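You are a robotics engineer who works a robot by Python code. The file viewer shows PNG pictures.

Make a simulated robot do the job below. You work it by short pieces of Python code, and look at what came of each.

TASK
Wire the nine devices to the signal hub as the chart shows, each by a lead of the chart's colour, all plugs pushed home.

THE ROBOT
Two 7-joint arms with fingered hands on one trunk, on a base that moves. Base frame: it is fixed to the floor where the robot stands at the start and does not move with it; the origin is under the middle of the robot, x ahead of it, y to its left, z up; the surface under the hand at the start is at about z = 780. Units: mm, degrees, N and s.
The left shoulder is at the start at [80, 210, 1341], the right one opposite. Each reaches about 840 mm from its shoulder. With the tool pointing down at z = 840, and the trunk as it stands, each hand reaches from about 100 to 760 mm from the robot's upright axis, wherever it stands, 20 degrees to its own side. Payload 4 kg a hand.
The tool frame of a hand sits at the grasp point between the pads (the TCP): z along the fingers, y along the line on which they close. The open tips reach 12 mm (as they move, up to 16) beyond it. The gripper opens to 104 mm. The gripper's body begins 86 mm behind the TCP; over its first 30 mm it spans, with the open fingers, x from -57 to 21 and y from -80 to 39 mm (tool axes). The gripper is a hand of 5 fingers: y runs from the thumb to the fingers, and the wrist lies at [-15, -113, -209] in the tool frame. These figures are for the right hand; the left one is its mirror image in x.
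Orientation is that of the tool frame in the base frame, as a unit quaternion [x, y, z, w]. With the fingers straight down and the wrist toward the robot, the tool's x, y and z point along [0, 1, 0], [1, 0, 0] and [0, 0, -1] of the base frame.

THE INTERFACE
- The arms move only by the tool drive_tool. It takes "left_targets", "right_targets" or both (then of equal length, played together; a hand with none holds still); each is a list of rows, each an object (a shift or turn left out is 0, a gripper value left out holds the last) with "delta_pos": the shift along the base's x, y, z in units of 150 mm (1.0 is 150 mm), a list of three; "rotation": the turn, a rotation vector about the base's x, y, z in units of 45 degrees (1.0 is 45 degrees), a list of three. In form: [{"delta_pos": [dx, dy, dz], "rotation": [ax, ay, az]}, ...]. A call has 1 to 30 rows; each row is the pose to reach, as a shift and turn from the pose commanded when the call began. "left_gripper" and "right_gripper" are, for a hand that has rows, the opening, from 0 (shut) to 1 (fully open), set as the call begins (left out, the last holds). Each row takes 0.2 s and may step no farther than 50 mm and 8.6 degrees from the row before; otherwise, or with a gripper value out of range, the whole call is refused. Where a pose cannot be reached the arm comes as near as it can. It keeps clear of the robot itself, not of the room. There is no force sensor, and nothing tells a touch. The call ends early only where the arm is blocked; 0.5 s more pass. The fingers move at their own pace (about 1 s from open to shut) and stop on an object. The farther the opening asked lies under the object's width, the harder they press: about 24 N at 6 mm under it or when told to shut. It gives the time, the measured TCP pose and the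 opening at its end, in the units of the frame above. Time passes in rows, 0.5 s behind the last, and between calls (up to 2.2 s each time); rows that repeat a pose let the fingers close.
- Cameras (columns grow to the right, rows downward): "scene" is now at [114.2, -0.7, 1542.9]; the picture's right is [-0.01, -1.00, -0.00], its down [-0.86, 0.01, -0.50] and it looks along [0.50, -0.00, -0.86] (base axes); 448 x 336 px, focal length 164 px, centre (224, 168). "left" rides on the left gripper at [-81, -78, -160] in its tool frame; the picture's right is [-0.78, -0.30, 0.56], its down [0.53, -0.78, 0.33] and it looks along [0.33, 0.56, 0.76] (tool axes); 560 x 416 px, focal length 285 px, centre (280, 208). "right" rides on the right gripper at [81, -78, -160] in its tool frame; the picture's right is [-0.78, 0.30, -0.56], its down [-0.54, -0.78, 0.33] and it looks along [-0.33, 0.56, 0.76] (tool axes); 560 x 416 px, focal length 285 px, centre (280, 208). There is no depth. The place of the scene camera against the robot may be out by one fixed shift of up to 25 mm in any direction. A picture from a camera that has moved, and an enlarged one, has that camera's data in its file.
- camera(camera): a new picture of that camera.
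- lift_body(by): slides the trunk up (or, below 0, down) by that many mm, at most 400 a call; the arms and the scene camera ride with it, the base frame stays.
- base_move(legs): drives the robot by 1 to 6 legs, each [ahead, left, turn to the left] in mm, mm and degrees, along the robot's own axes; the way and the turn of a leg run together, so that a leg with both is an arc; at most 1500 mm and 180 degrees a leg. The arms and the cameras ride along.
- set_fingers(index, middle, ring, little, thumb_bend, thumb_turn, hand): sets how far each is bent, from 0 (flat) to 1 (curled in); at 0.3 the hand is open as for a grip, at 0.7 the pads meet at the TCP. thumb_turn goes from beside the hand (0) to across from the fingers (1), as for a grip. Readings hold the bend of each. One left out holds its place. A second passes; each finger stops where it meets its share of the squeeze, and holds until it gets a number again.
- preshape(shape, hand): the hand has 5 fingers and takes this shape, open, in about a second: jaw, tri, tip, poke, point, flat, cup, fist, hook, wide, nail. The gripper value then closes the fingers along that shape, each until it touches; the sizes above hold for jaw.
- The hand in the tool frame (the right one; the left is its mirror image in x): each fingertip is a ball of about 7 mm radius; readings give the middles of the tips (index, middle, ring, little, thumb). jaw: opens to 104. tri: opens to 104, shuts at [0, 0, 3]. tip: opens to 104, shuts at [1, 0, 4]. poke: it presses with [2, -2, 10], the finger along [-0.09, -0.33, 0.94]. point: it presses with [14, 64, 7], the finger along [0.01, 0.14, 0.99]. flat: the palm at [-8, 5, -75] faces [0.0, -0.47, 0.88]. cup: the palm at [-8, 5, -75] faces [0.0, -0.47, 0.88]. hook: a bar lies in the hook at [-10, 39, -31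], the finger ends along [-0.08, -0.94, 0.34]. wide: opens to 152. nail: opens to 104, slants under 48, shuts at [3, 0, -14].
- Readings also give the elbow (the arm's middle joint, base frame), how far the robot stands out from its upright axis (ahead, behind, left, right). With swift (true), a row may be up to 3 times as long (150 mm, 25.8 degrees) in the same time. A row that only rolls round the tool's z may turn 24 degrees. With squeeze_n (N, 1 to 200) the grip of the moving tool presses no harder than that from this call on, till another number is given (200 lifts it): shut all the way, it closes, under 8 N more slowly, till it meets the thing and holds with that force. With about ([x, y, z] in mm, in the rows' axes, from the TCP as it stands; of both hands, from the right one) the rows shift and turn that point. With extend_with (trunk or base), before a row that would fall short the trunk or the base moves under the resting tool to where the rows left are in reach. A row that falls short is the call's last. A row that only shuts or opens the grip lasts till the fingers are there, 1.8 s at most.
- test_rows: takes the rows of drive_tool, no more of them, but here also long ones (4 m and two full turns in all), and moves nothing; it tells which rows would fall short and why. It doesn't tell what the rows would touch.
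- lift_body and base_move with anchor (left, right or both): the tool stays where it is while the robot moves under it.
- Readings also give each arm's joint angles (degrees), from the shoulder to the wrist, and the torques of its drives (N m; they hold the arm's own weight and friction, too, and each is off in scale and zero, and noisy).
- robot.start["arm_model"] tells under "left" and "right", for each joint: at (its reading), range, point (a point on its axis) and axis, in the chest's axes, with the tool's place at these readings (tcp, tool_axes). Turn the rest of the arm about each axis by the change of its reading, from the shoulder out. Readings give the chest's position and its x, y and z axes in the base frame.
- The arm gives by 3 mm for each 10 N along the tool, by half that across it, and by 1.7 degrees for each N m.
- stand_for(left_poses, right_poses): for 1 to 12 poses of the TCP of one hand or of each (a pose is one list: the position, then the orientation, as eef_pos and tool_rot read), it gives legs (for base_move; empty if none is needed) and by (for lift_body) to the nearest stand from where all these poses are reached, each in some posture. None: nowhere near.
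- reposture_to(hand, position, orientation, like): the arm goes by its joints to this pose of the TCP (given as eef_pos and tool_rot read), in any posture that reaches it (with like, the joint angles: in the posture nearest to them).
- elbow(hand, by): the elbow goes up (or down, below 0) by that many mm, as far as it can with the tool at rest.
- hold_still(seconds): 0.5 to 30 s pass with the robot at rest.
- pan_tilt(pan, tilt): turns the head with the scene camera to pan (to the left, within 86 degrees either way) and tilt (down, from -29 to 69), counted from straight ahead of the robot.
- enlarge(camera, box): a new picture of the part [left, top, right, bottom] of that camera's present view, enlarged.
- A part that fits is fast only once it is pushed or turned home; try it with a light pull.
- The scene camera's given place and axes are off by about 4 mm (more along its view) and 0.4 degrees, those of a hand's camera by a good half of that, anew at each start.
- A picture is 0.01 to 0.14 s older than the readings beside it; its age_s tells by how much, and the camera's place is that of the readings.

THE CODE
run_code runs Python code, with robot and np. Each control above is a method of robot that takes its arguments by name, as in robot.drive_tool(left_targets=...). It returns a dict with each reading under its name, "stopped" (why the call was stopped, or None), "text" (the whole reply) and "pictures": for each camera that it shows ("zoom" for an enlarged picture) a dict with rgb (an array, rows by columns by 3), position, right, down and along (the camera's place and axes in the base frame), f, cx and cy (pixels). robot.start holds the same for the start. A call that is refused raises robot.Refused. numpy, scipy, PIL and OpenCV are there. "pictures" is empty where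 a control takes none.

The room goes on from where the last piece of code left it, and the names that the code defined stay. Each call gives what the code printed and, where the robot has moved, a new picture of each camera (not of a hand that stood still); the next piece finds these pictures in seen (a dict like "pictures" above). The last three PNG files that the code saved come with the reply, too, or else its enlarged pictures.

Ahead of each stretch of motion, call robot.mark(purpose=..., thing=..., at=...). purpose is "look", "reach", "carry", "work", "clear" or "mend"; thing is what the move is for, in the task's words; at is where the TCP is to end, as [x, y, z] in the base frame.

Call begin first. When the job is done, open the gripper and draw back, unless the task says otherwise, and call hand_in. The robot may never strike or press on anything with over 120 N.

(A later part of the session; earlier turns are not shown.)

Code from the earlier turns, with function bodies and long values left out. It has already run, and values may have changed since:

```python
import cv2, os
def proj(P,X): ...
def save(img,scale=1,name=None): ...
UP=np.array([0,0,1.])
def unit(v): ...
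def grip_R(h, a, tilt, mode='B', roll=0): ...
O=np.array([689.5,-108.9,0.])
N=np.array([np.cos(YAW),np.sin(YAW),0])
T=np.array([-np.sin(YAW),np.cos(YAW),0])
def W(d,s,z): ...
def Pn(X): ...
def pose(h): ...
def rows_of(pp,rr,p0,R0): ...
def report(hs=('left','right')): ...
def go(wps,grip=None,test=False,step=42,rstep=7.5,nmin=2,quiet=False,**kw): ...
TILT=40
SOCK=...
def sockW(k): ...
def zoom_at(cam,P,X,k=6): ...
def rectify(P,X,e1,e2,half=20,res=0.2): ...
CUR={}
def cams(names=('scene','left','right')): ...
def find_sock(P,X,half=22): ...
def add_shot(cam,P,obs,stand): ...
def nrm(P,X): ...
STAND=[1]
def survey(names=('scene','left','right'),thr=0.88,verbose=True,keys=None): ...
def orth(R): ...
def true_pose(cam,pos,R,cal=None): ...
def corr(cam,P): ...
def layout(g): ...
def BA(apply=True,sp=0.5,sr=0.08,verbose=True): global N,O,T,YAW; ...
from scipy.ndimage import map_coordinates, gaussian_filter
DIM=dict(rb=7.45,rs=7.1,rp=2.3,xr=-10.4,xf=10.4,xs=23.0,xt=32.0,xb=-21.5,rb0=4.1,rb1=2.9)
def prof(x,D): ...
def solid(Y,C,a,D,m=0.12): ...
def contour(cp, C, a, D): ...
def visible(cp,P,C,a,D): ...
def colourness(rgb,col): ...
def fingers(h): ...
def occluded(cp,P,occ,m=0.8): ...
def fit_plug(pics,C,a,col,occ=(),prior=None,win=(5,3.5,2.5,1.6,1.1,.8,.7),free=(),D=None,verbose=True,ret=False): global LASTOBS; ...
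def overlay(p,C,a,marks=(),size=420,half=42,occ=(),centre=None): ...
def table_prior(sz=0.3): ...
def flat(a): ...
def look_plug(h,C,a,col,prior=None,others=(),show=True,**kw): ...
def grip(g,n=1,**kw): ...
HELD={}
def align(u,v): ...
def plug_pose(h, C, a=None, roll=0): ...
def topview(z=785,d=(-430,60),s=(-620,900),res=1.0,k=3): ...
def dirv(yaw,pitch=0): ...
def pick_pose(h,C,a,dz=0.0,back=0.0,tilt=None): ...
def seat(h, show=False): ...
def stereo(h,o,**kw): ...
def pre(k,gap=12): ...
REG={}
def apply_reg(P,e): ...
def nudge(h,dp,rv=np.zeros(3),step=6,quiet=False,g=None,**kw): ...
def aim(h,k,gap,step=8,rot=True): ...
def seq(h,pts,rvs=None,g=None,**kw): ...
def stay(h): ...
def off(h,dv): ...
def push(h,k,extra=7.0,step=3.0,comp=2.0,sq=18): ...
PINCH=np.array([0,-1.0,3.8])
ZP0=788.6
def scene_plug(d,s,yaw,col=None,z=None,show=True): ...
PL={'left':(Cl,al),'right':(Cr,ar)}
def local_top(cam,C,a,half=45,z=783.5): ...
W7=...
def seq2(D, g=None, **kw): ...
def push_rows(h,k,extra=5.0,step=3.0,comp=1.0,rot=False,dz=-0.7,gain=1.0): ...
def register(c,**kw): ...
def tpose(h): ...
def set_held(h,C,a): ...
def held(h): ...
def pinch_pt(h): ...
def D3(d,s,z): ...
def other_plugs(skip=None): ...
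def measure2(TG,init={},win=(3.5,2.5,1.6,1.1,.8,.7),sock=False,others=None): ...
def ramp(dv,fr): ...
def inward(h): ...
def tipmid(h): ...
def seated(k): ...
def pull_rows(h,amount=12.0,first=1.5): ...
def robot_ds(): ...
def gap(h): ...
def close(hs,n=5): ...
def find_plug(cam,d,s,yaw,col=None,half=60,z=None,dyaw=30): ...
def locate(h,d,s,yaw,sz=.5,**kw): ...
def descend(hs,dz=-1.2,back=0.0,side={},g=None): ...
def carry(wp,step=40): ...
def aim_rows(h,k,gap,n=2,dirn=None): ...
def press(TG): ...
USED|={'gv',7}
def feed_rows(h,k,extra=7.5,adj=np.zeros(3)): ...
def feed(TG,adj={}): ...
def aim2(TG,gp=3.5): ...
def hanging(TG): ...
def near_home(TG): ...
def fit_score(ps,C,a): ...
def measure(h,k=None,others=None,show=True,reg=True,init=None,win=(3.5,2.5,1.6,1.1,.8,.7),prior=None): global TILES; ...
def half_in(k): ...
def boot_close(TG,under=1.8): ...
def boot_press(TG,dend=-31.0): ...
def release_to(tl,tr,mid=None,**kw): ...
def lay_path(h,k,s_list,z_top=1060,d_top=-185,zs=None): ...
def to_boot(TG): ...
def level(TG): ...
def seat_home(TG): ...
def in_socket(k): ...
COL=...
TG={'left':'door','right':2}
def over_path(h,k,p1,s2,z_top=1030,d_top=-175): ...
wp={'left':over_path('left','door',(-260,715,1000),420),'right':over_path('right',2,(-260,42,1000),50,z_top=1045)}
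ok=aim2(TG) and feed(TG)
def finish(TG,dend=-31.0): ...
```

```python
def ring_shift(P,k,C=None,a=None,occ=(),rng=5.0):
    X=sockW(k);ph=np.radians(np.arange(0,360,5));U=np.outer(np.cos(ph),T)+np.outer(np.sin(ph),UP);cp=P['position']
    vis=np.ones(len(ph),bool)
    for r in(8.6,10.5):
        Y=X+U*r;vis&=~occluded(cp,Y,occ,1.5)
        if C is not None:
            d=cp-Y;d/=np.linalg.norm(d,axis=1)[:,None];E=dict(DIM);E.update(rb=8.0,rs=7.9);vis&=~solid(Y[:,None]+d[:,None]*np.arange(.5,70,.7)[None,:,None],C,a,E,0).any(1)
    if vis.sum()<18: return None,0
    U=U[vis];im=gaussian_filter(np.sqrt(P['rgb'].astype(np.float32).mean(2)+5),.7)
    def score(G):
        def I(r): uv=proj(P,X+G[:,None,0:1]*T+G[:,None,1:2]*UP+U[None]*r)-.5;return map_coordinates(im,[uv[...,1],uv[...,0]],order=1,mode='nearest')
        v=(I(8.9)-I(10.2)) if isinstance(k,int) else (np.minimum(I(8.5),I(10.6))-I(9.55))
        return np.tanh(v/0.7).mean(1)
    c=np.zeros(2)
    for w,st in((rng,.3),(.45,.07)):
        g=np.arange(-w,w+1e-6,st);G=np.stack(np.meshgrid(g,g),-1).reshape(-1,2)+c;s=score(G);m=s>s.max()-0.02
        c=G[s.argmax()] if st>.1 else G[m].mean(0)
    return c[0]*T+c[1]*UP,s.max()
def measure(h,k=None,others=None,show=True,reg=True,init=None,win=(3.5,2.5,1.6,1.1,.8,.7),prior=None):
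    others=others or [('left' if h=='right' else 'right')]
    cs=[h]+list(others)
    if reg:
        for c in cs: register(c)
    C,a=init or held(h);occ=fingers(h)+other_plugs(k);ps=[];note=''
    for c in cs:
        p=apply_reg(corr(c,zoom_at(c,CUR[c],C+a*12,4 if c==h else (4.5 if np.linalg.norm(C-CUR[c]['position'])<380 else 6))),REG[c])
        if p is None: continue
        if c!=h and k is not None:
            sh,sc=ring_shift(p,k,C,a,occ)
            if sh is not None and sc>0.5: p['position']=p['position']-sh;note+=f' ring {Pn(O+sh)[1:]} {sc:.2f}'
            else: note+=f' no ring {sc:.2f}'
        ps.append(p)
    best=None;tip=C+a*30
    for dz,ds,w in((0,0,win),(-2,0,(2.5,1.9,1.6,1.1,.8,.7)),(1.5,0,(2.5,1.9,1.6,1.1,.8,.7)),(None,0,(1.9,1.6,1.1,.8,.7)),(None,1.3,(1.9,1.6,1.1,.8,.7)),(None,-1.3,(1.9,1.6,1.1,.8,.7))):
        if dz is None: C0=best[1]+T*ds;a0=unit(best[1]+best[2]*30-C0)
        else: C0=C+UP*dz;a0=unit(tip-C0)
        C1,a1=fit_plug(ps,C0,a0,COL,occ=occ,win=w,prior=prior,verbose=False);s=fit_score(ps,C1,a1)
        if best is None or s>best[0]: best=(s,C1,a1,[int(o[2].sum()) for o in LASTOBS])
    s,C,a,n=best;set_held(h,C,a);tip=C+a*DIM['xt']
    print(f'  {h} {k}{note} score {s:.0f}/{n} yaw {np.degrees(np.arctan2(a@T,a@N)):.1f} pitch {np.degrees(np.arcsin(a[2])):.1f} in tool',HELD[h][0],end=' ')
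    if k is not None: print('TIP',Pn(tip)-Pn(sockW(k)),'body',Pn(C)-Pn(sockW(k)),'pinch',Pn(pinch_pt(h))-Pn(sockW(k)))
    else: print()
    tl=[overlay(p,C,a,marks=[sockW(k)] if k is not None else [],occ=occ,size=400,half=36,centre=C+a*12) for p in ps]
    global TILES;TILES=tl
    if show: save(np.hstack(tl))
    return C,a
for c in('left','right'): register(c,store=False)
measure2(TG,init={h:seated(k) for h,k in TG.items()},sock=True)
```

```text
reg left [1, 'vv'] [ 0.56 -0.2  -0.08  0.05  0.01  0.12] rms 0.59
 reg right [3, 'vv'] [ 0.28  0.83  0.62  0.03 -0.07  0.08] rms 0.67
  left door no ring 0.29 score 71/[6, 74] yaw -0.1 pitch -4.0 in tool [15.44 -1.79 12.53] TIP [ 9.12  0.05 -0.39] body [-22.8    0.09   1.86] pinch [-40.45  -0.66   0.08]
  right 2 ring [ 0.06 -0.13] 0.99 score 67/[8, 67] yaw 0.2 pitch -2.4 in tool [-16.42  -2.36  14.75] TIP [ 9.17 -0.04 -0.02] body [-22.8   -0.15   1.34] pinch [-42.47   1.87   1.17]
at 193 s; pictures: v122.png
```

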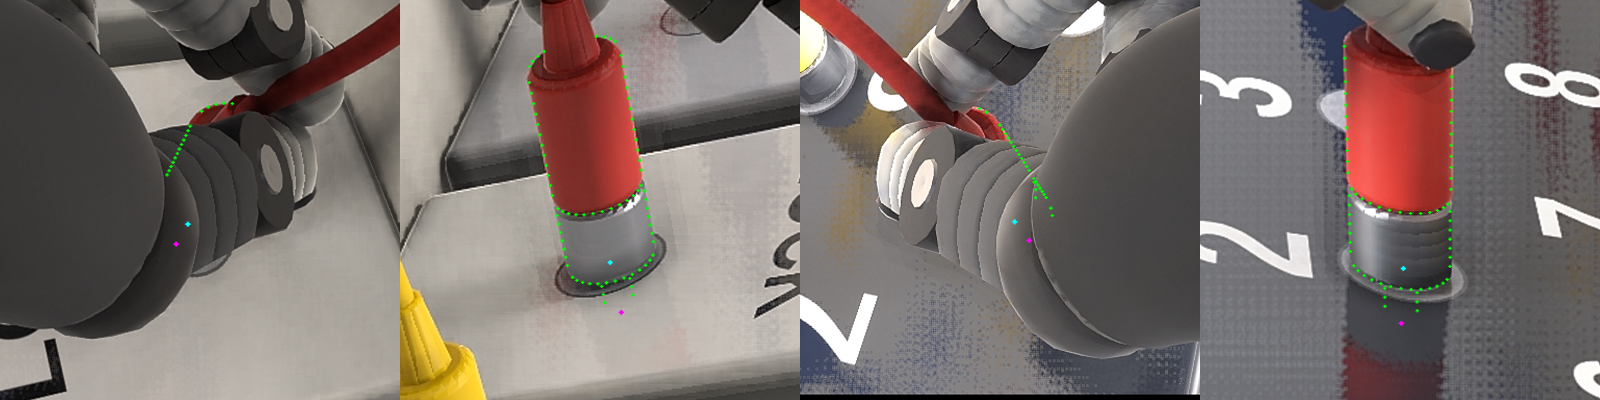

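```python
import inspect
def ring_shift(P,k,C=None,a=None,occ=(),rng=5.0):
    X=sockW(k);ph=np.radians(np.arange(0,360,5));U=np.outer(np.cos(ph),T)+np.outer(np.sin(ph),UP);cp=P['position']
    vis=np.ones(len(ph),bool)
    for r in(8.6,10.5):
        Y=X+U*r;vis&=~occluded(cp,Y,occ,1.5)
        if C is not None:
            d=cp-Y;d/=np.linalg.norm(d,axis=1)[:,None];E=dict(DIM);E.update(rb=8.0,rs=7.9);vis&=~solid(Y[:,None]+d[:,None]*np.arange(.5,70,.7)[None,:,None],C,a,E,0).any(1)
    if vis.sum()<18: return None,0
    U=U[vis];im=gaussian_filter(np.sqrt(P['rgb'].astype(np.float32).mean(2)+5),.6)
    def score(G):
        def I(r): uv=proj(P,X+G[:,None,0:1]*T+G[:,None,1:2]*UP+U[None]*r)-.5;return map_coordinates(im,[uv[...,1],uv[...,0]],order=1,mode='nearest')
        if isinstance(k,int): return np.tanh((I(8.9)-I(10.2))/0.9).mean(1)
        m=I(9.55);return (np.tanh((I(10.6)-m)/.6)*.55+np.tanh((I(8.5)-m)/.4)*.45).mean(1)
    c=np.zeros(2)
    for w,st in((rng,.3),(.45,.07)):
        g=np.arange(-w,w+1e-6,st);G=np.stack(np.meshgrid(g,g),-1).reshape(-1,2)+c;s=score(G);m=s>s.max()-0.02
        c=G[s.argmax()] if st>.1 else G[m].mean(0)
    return c[0]*T+c[1]*UP,s.max()
measure2(TG,init={h:seated(k) for h,k in TG.items()},sock=True)
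COL='yellow'
pl,Rl=pick_pose('left',W(-212,673,ZP0),T);pr,Rr=pick_pose('right',W(-225,10,ZP0),-T)
robot.mark(purpose='reach',thing='third yellow lead',at=pl.tolist())
def release_to(tl,tr,mid=None,**kw):
    wp={h:[off(h,UP*0.5+N*2),off(h,UP*1+N*2),off(h,UP*32-N*16)]+([mid[i]] if mid else [])+[t] for i,(h,t) in enumerate((('left',tl),('right',tr)))}
    t=go(wp,test=True)
    if 'every row' in t['text']: return go(wp,grip={'left':0.25,'right':0.25},**kw)
mid=((W(-150,540,890),grip_R('left',dirv(50),TILT)),(W(-160,30,925),grip_R('right',dirv(-50),TILT)))
r=release_to((pl+UP*60,Rl),(pr+UP*95,Rr),mid)
if r:
    tl=locate('left',-212,673,90,half=24);save(np.hstack(tl));save(topview())
```

```text
left door ring [-0.08 -0.09] 0.78 score 73/[5, 76] yaw -0.2 pitch -4.0 in tool [15.48 -1.85 12.45] TIP [ 9.1   0.06 -0.28] body [-22.82   0.15   1.95] pinch [-40.45  -0.66   0.08]
  right 2 ring [ 0.07 -0.12] 0.98 score 67/[8, 67] yaw 0.2 pitch -2.4 in tool [-16.41  -2.35  14.74] TIP [ 9.17 -0.05 -0.01] body [-22.8   -0.14   1.34] pinch [-42.47   1.87   1.17]
13 rows: every row is in reach
left fingertips at the last pose, as now bent (base frame): [[573.0, 583.0, 843.0], [568.0, 557.0, 902.0], [566.0, 565.0, 917.0], [566.0, 572.0, 928.0], [566.0, 592.0, 850.0]]
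right fingertips at the last pose, as now bent (base frame): [[472.0, -64.0, 881.0], [469.0, -31.0, 936.0], [467.0, -38.0, 952.0], [464.0, -44.0, 964.0], [456.0, -63.0, 884.0]]
left t 196.7 dsz [-216.13  670.37  849.2 ] w 28.1 q [-24.0, -2.0, 14.0, 107.0, -39.0, -70.0, -3.0]
right t 196.7 dsz [-225.81   12.66  884.8 ] w 26.3 q [4.0, -1.0, 4.0, 114.0, -27.0, -68.0, -22.0]
  err left [-5.13 -0.19 -2.31] [-0.29 -0.12 -0.28]
  err right [-1.81  0.22 -1.71] [-0.03  0.34  0.26]
found 0.99 [-214.   669.   788.6]
fit n [72] rms 0.38 C [-214.21  671.04  788.46] yaw 89.1 pitch -0.1 sd [0.32 0.47 0.39 0.14 0.15] {}
  in tool [-38.3    1.74  47.15] axis [0.768, 0.012, 0.64] tips [-0.4 20.9  4.4] [ -0.1 -20.9   2.5]
at 197 s; pictures: scene, right, left, v123.png, v124.png, v125.png
```

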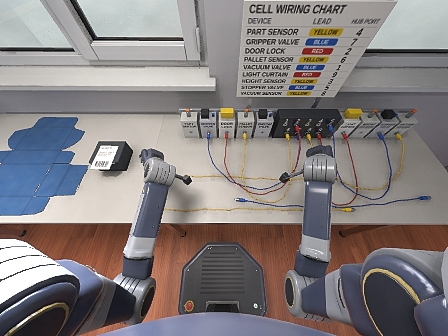

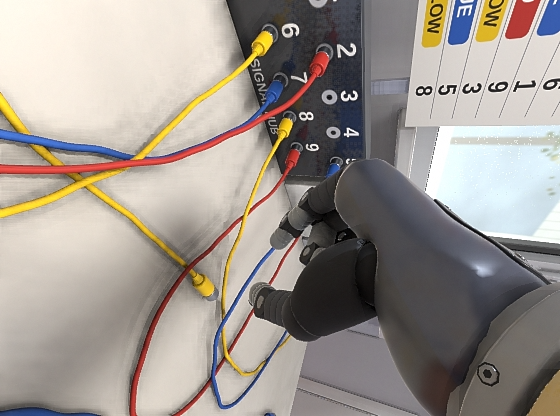

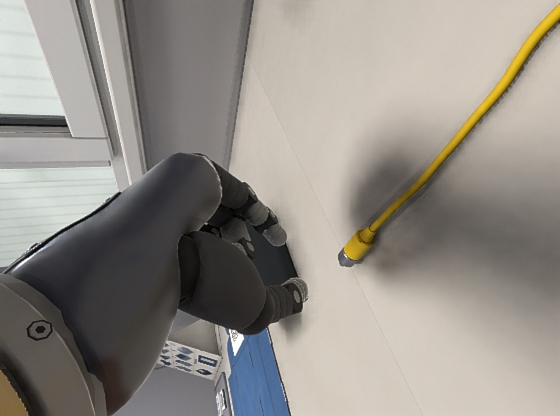

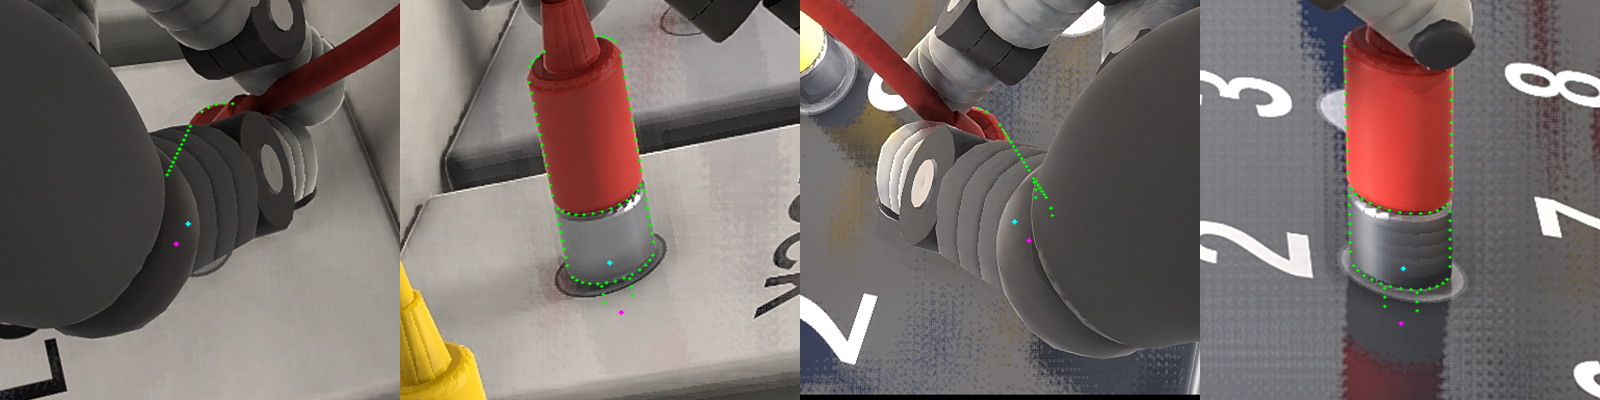

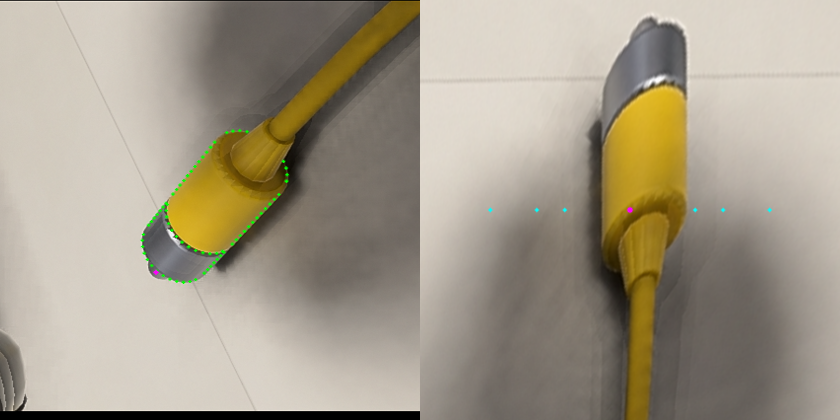

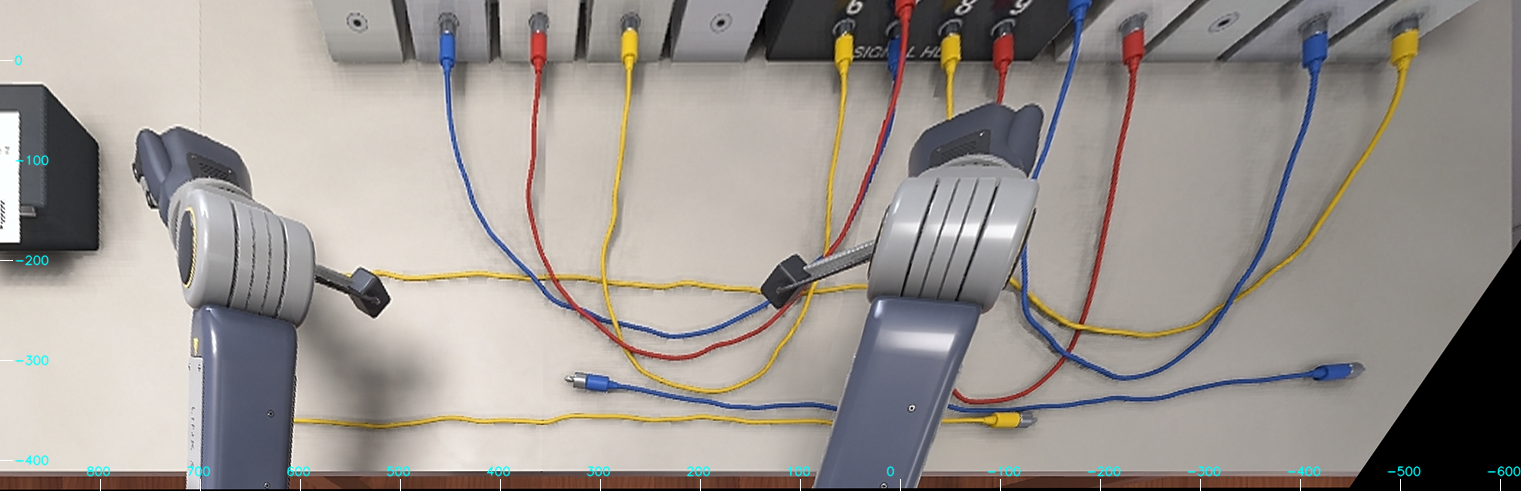

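```python
import inspect
report()
print(PL, COL, USED, STAND)
```

```text
left t 196.7 dsz [-216.13  670.37  849.2 ] w 28.1 q [-24.0, -2.0, 14.0, 107.0, -39.0, -70.0, -3.0]
right t 196.7 dsz [-225.81   12.66  884.8 ] w 26.3 q [4.0, -1.0, 4.0, 114.0, -27.0, -68.0, -22.0]
{'left': (array([577.3 , 587.48, 788.46]), array([ 0.17,  0.99, -0.  ])), 'right': (array([448.56, -30.35, 788.24]), array([-0.14, -0.99, -0.01]))} yellow {'pal', 2, 5, 6, 7, 8, 9, 'door', 'sv', 'gv', 'lc', 'vs'} [5]
at 197 s; pictures: none, as the robot has not moved
```

```python
from PIL import Image
r=robot.camera(camera='scene');im=r['pictures']['scene']['rgb'];Image.fromarray(im).resize((1344,1008),Image.LANCZOS).save('/tmp/sc.png')
r=robot.camera(camera='left');Image.fromarray(r['pictures']['left']['rgb']).resize((1120,832),Image.LANCZOS).save('/tmp/l.png')
r=robot.camera(camera='right');Image.fromarray(r['pictures']['right']['rgb']).resize((1120,832),Image.LANCZOS).save('/tmp/r.png')
```

```text
at 197 s; pictures: sc.png, l.png, r.png
```

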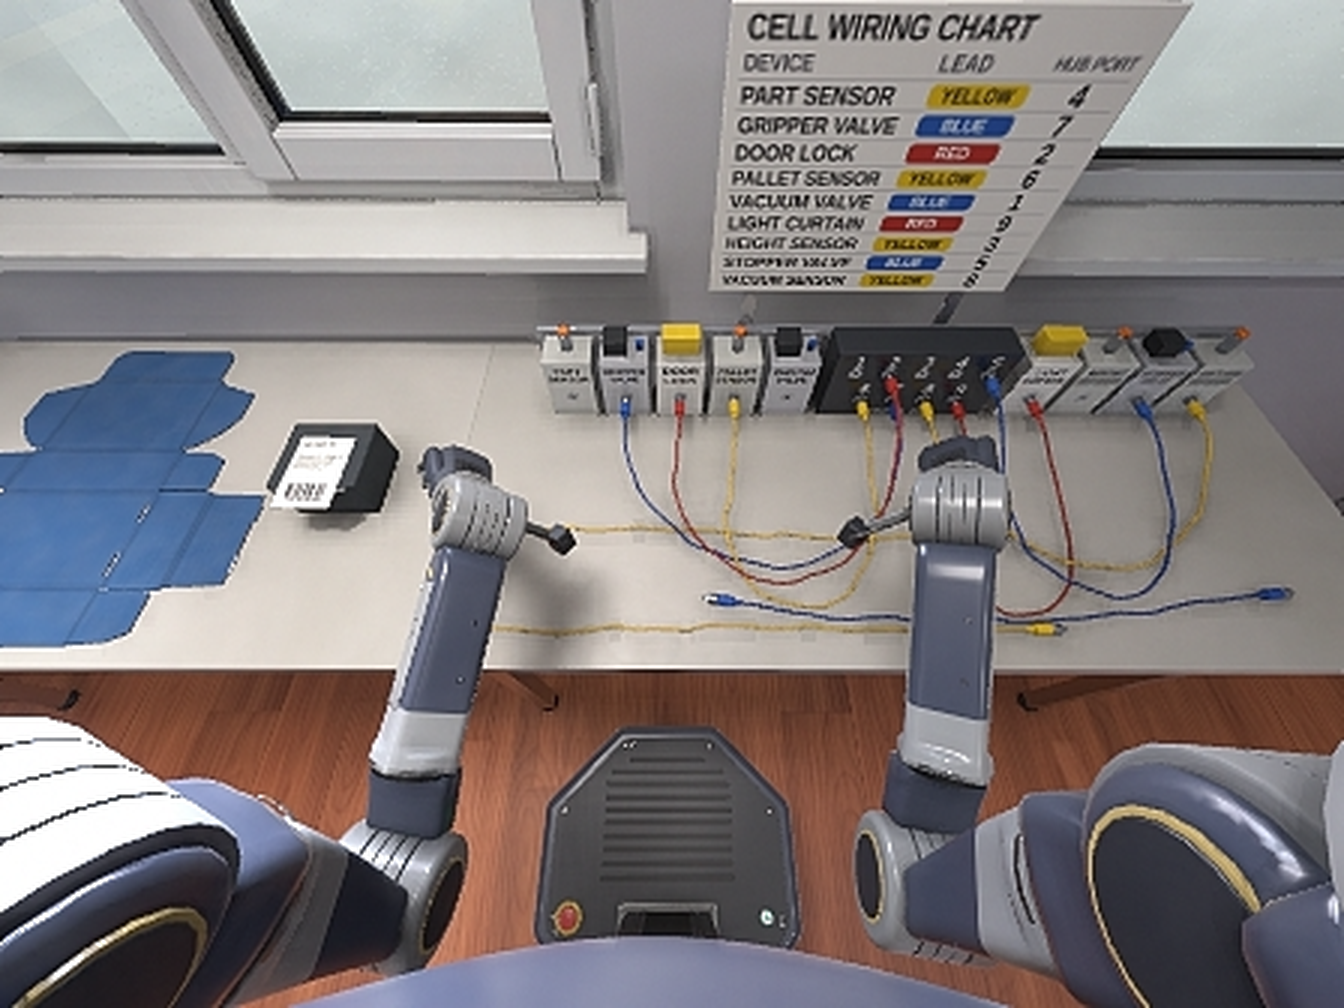

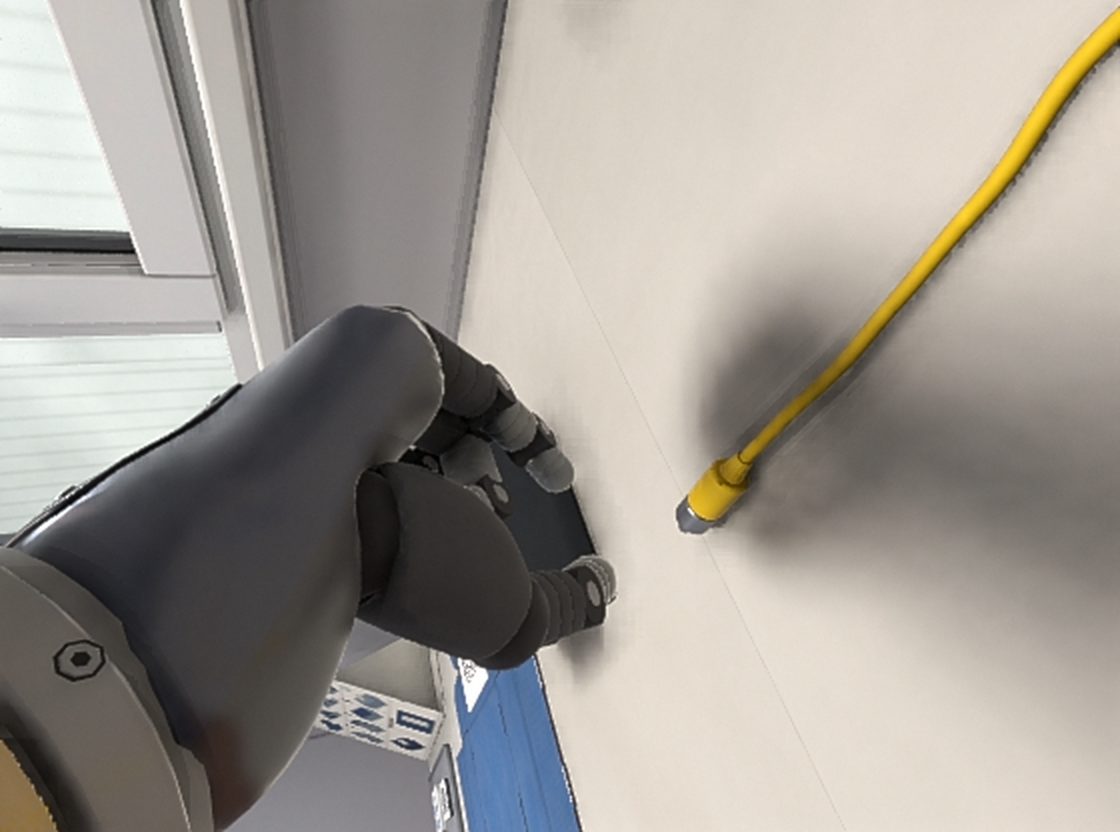

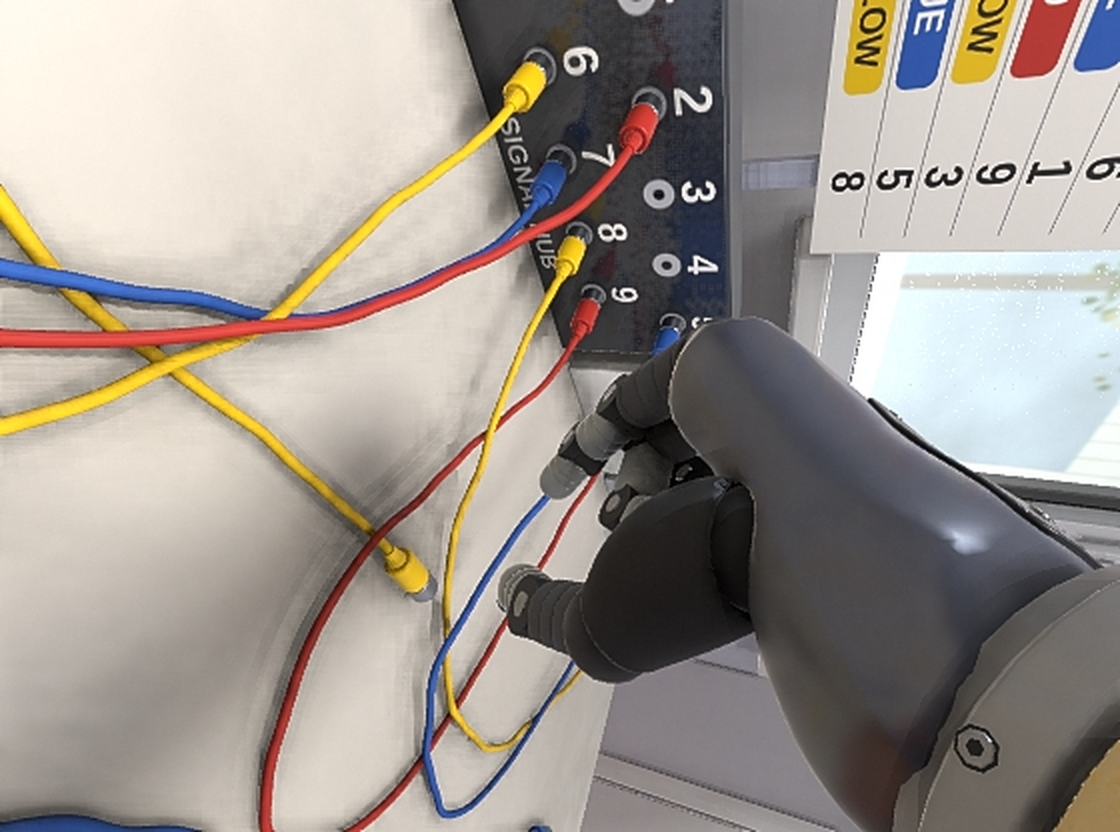

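```python
robot.mark(purpose='reach',thing='yellow lead for the part sensor (left plug)',at=PL['left'][0].tolist())
tiles=descend(['left'],back=1.0,dz=-0.8)
e=Pn(pinch_pt('left'))-Pn(PL['left'][0])
if abs(e[0])<4 and abs(e[1])<4:
    tiles+=close(['left'],n=4)
save(np.hstack(tiles))
```

```text
left t 197.7 dsz [-213.32  667.86  792.3 ] w 28.0 q [-24.0, -4.0, 13.0, 98.0, -42.0, -62.0, 6.0]
  err left [-0.06  0.27  1.72] [-0.09  0.13  0.16]
fit n [65] rms 0.40 C [-212.95  670.83  787.93] yaw 89.2 pitch 0.2 sd [0.64 0.92 0.45 0.22 0.2 ] {}
  in tool [-0.51  0.34  5.26] axis [0.771, 0.001, 0.637] tips [ 0.3 20.   4.2] [ -0.1 -20.9   2.5]
  pinch - plug [-1.34 -0.52  1.45]  vs earlier [-0.09 -0.74  0.92]
left t 199.0 dsz [-213.22  667.88  792.8 ] w 11.3 q [-24.0, -4.0, 13.0, 98.0, -42.0, -62.0, 6.0]
fit n [37] rms 0.34 C [-211.6   670.62  787.57] yaw 88.8 pitch -0.7 sd [0.88 1.2  0.6  0.47 0.41] {}
  in tool [-1.22  1.6   5.79] axis [0.76, 0.006, 0.649] tips [-1.  14.5  3.8] [ -0.5 -11.2   2.1]
  gap 25.7
at 199 s; pictures: scene, left, v126.png
```

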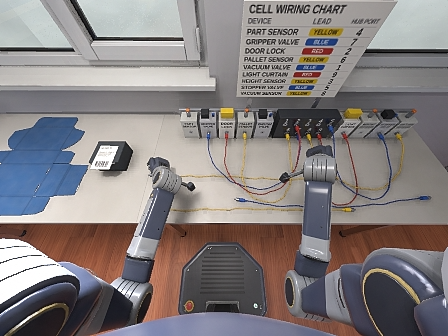

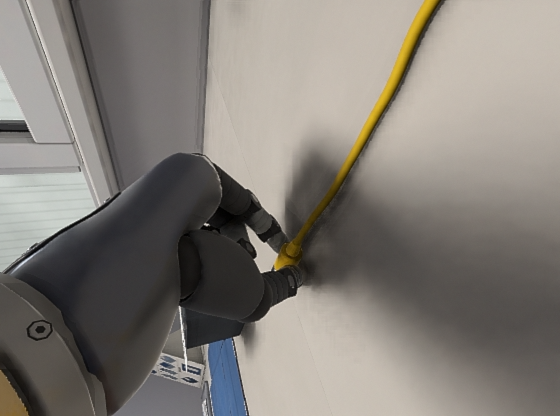

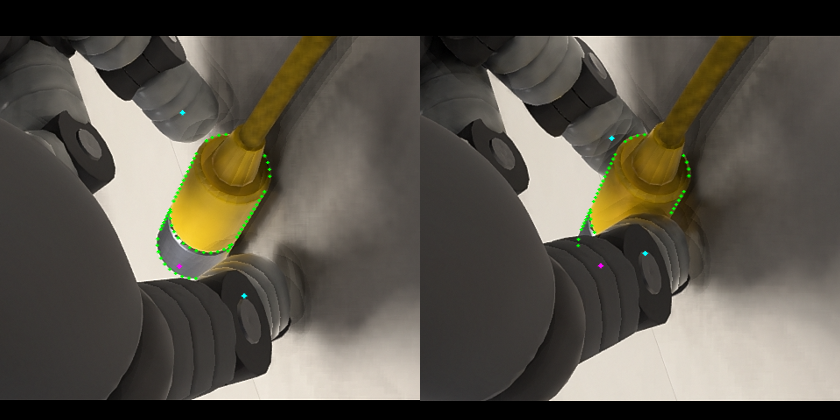

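```python
C,a=held('left')
tgt=plug_pose('left',W(-225,745,845),dirv(84,4))
robot.mark(purpose='carry',thing='yellow lead for the part sensor',at=tgt[0].tolist())
r=carry({'left':[plug_pose('left',C+UP*18+T*8,a),tgt]},step=30)
r=robot.camera(camera='right');save(r['pictures']['right'],2)
tl=locate('right',-225,10,-90,half=40);save(np.hstack(tl))
```

```text
3 rows: every row is in reach
left fingertips at the last pose, as now bent (base frame): [[591.0, 658.0, 845.0], [567.0, 634.0, 892.0], [565.0, 642.0, 909.0], [565.0, 646.0, 921.0], [567.0, 663.0, 847.0]]
left t 200.3 dsz [-225.38  742.4   849.8 ] w 10.1 q [-16.0, -6.0, 23.0, 110.0, -26.0, -58.0, -21.0]
  err left [-0.78  0.42  0.17] [-0.14  0.03  0.22]
gaps 24.9 42.0
found 0.88 [-201.    16.   788.6]
fit n [67] rms 0.39 C [-200.26   16.59  788.2 ] yaw -88.5 pitch -0.3 sd [0.2  0.48 0.43 0.15 0.16] {}
  in tool [64.95 26.24 71.4 ] axis [-0.761, 0.022, 0.648] tips [ 0.7 21.1  4.4] [  0.  -20.9   2.6]
at 200 s; pictures: scene, left, v127.png, v128.png
```

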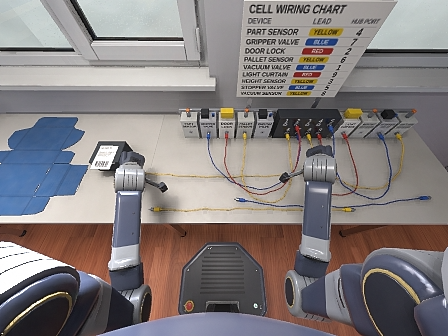

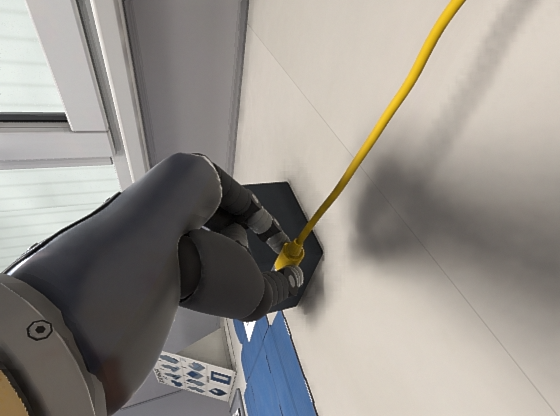

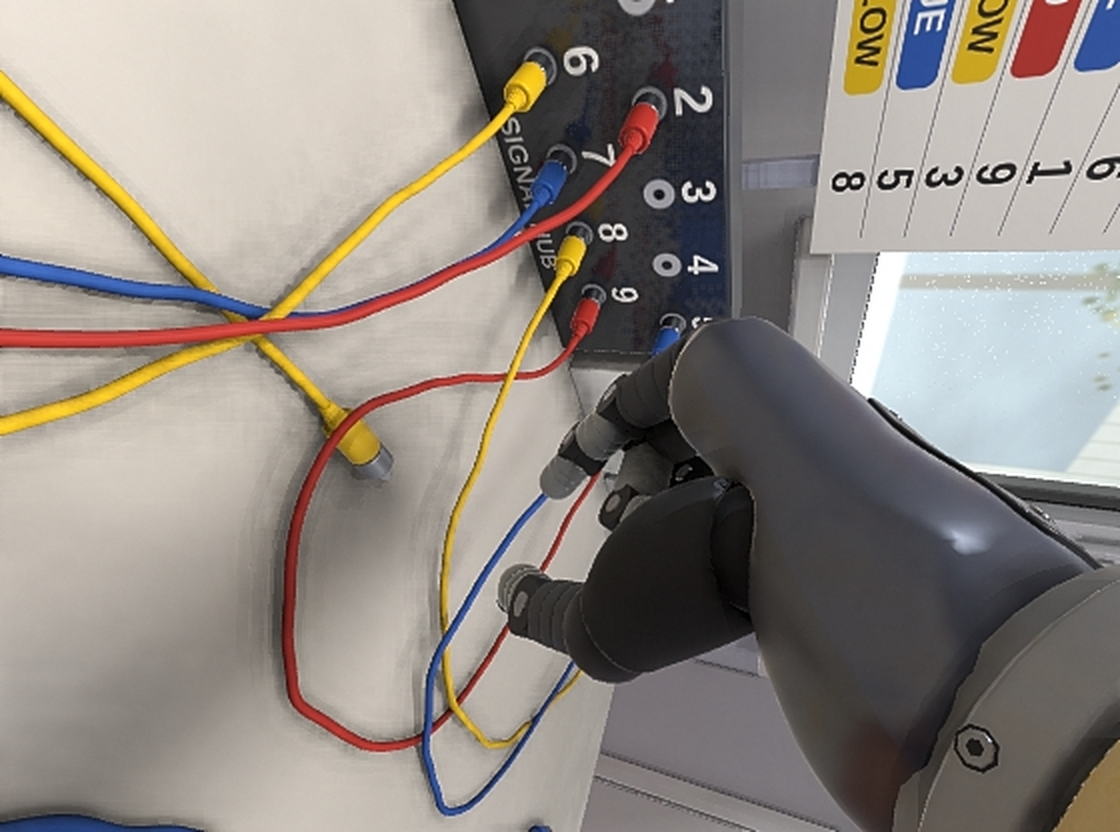

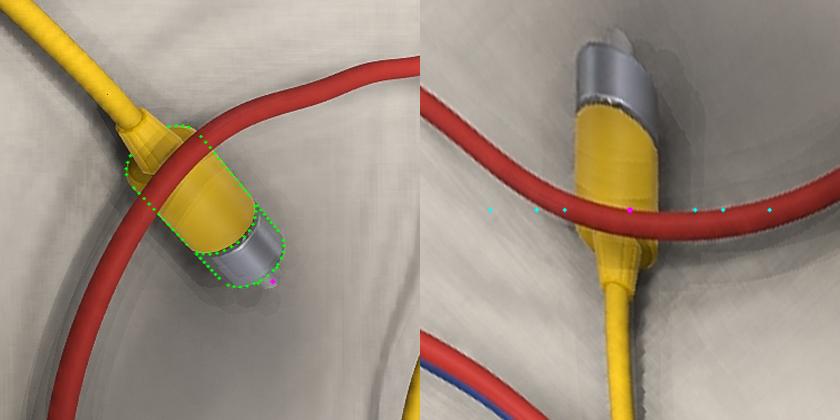

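```python
C,a=PL['right']
P=lambda back,dz:pick_pose('right',C,a,dz=dz,back=back)
robot.mark(purpose='reach',thing='yellow lead for the part sensor (right plug; brush the red lead off it)',at=C.tolist())
wp={'right':[P(28,26),P(28,7),P(25,0.3),P(8,0.3),P(-12,0.8),P(-32,0.8),P(-14,0.3),P(1,-0.8)]}
t=go(wp,test=True)
if 'every row' in t['text']:
    go(wp,step=30)
    C2,a2,tl=look_plug('right',C,a,COL,prior=(lambda C,a,z0=PL['right'][0][2]:[(C[2]-z0)/1.0]))
    print(Pn(pinch_pt('right'))-Pn(C2));save(np.hstack(tl))
    r=robot.camera(camera='right');save(r['pictures']['right'],2)
```

```text
6 rows: every row is in reach
right fingertips at the last pose, as now bent (base frame): [[515.0, -64.0, 788.0], [494.0, -35.0, 833.0], [490.0, -42.0, 849.0], [488.0, -47.0, 862.0], [474.0, -58.0, 789.0]]
right t 202.4 dsz [-199.56   19.66  792.4 ] w 25.7 q [3.0, -2.0, 4.0, 96.0, -33.0, -51.0, -11.0]
  err right [-0.21 -0.38  2.07] [-0.19  0.15  0.06]
fit n [63] rms 0.52 C [-194.76   21.2   789.72] yaw -84.0 pitch -2.8 sd [0.37 1.08 0.48 0.22 0.22] {}
  in tool [2.79 4.85 1.14] axis [-0.733, 0.078, 0.676] tips [ 0.6 19.4  3.8] [  0.  -20.9   2.6]
[-5.74 -4.   -0.24]
at 202 s; pictures: scene, right, v129.png, v130.png
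```

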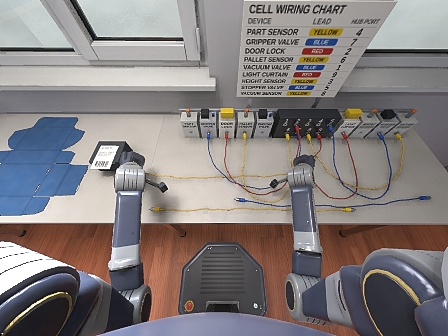

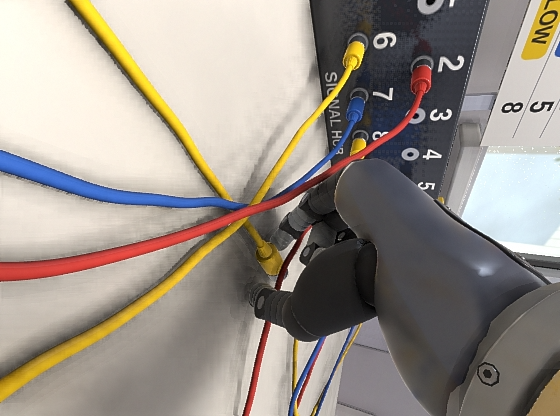

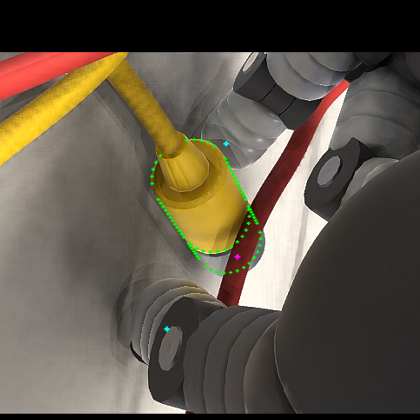

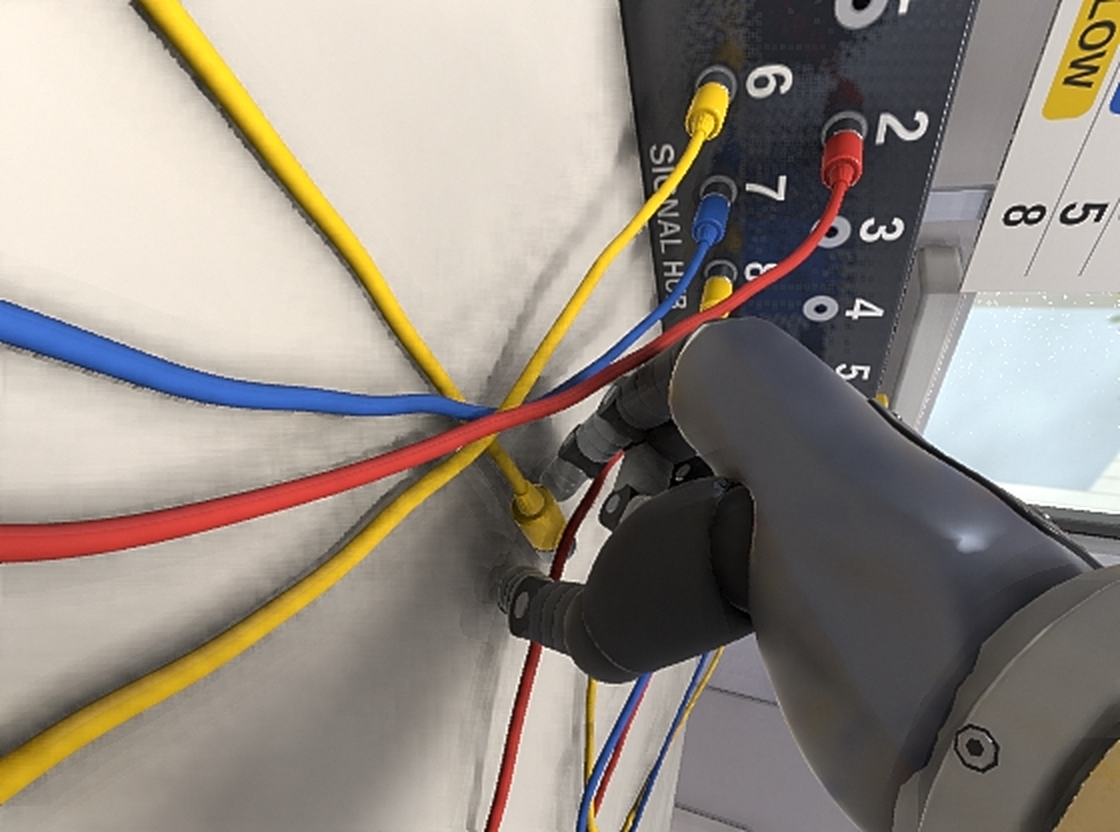

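```python
C3,a3,tl=look_plug('right',C2,a2,COL,prior=lambda C,a:[(C[2]-788.3)/0.4,a[2]/0.01])
print(Pn(pinch_pt('right'))-Pn(C3))
cams(['right']);z=zoom_at('right',CUR['right'],C3,5)
save(np.hstack([cv2.resize(tl[0],(560,560)),cv2.resize(z['rgb'],(754,560))]))
```

```text
fit n [60] rms 0.52 C [-193.55   18.55  788.71] yaw -86.6 pitch 0.2 sd [0.25 0.74 0.31 0.18 0.14] {}
  in tool [1.38 5.99 3.64] axis [-0.769, 0.033, 0.638] tips [ 0.6 19.4  3.8] [  0.  -20.9   2.6]
[-6.95 -1.36  0.78]
at 202 s; pictures: v131.png
```

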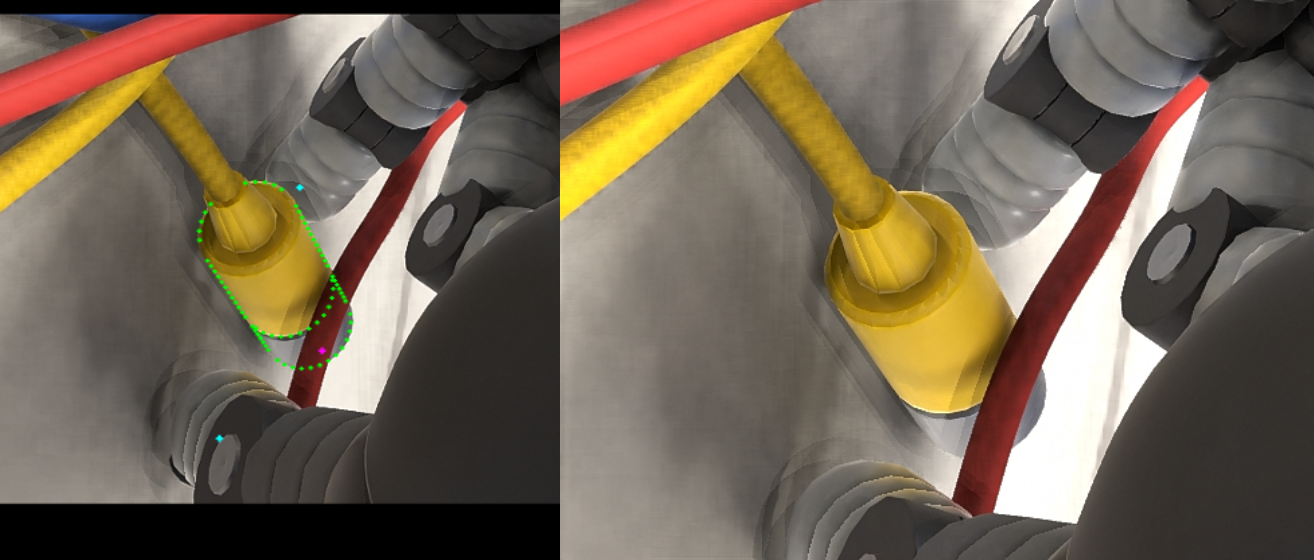

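```python
PL['right']=(C3,a3)
p,R=pick_pose('right',C3,a3,dz=-0.8,back=1.0);dv=p-pose('right')[0];dv[2]=-0.8
seq2({'right':([dv*.7,dv,dv,dv],None)},g=0,squeeze_n=10)
h='right';z0=C3[2]
C,a_,t=look_plug(h,*PL[h],COL,prior=lambda C,a:[(C[2]-z0)/1.0]);p,R=pose(h);sx=1
c=R.T@(C-p);at=R.T@a_;fw=np.array([-sx*.766,0,.643]);x=np.clip((c-PINCH)@fw,-3,3)*0.6
HELD[h]=(PINCH+np.array([sx*1.0,0.3,1.5])+fw*x,unit(at+np.array([-sx*.035,0,-.04])));print('gap',gap(h))
save(np.hstack(t))
```

```text
right t 203.8 asked [ 6.8  2.4 -0.8] moved [ 8.27  2.87 -0.2 ] tq [0.05, 5.14, -0.19, 4.64, 0.22, 0.02, 0.19] [0.4, 11.7, 5.0] [-1.2, -13.0, 3.0]
fit n [46] rms 0.44 C [-191.65   22.09  788.47] yaw -80.8 pitch -4.5 sd [0.43 1.24 0.55 0.24 0.22] {}
  in tool [ 2.06 -0.38  3.14] axis [-0.708, 0.138, 0.693] tips [ 0.4 11.7  5. ] [ -1.2 -13.    3. ]
gap 24.7
at 204 s; pictures: scene, right, v132.png
```

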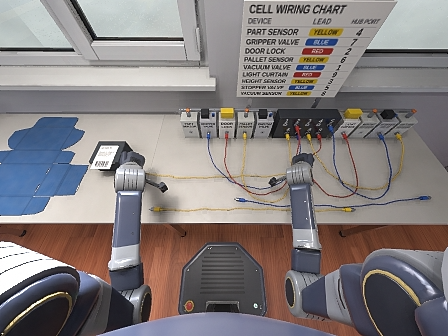

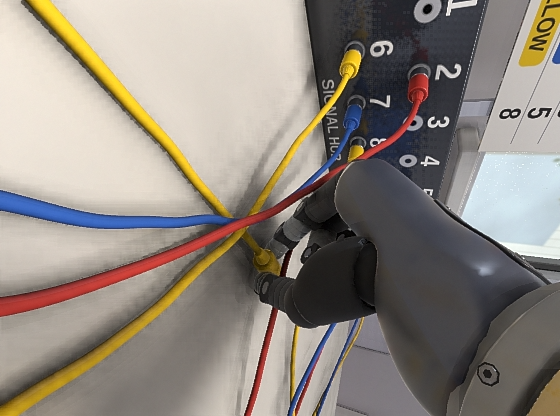

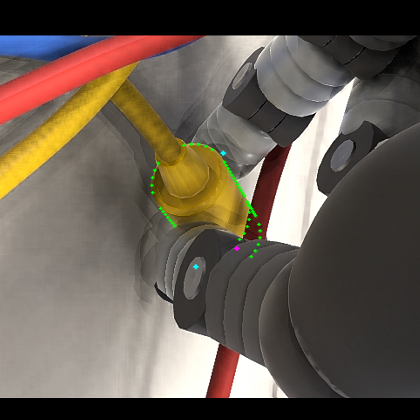

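```python
HELD['right']=(HELD['right'][0],unit(HELD['right'][1]+np.array([-.03,-.04,-.03])))
Cr,ar=held('right');Cl,al=held('left');print(Pn(Cr),Pn(O+ar),Pn(Cl))
yr=np.degrees(np.arctan2(ar@T,ar@N));pr=np.degrees(np.arcsin(ar[2]));print(yr,pr)
wpR=[plug_pose('right',Cr+T*14+UP*4,dirv(yr,pr-6)),plug_pose('right',Cr+T*26+UP*14,dirv(yr,pr-17)),plug_pose('right',Cr+T*22+UP*45+N*6,dirv(yr+10,pr-17))]
wpL=[plug_pose('left',W(-223,738,850),dirv(80,4)),plug_pose('left',W(-218,715,858),dirv(72,5)),plug_pose('left',W(-205,680,868),dirv(60,6))]
wpR2=[plug_pose('right',W(-150,40,878),dirv(-35,0)),plug_pose('right',W(-120,40,897),dirv(-6,4)),plug_pose('right',W(-112,40,900),dirv(0,4))]
wpL2=[plug_pose('left',W(-165,595,878),dirv(28,7)),plug_pose('left',W(-100,540,852),dirv(4,4)),plug_pose('left',pre('part',13))]
t=go({'left':wpL+wpL2,'right':wpR+wpR2},test=True)
t=go({'right':wpR+wpR2+[plug_pose('right',pre(4,13))],'left':wpL+wpL2+[plug_pose('left',W(-100,270,915))]},test=True)
```

```text
[-191.95   21.08  787.49] [ 0.12 -0.99  0.02] [-226.69  744.57  844.87]
-83.0839646476706 0.9768241411768626
15 rows: every row is in reach
left fingertips at the last pose, as now bent (base frame): [[722.0, 411.0, 827.0], [695.0, 432.0, 880.0], [704.0, 433.0, 896.0], [711.0, 433.0, 907.0], [726.0, 436.0, 828.0]]
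right fingertips at the last pose, as now bent (base frame): [[587.0, -41.0, 898.0], [554.0, -48.0, 945.0], [559.0, -53.0, 962.0], [562.0, -55.0, 975.0], [581.0, -64.0, 901.0]]
30 rows: every row is in reach
left fingertips at the last pose, as now bent (base frame): [[628.0, 160.0, 915.0], [601.0, 181.0, 969.0], [611.0, 182.0, 985.0], [617.0, 182.0, 996.0], [632.0, 184.0, 917.0]]
right fingertips at the last pose, as now bent (base frame): [[640.0, -140.0, 874.0], [610.0, -148.0, 923.0], [617.0, -152.0, 940.0], [621.0, -154.0, 952.0], [634.0, -163.0, 877.0]]
at 204 s; pictures: scene
```

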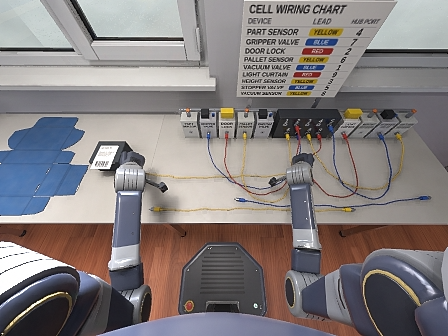

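```python
robot.mark(purpose='carry',thing='yellow lead to the part sensor',at=wpL2[-1][0].tolist())
go({'left':wpL,'right':wpR},step=24);print(gap('left'),gap('right'))
r=robot.camera(camera='right');save(r['pictures']['right'],2)
```

```text
left t 205.4 dsz [-203.83  676.68  871.7 ] w 9.1 q [-23.0, -10.0, 27.0, 116.0, -6.0, -53.0, -45.0]
right t 205.4 dsz [-186.38   42.89  834.6 ] w 4.2 q [9.0, 6.0, 8.0, 103.0, 0.0, -68.0, -37.0]
  err left [ 2.11 -0.26 -0.82] [ 0.19  0.01 -0.27]
  err right [-1.25 -0.36 -2.79] [ 0.37 -0.04  0.2 ]
25.6 24.8
at 205 s; pictures: scene, right, left, v133.png
```

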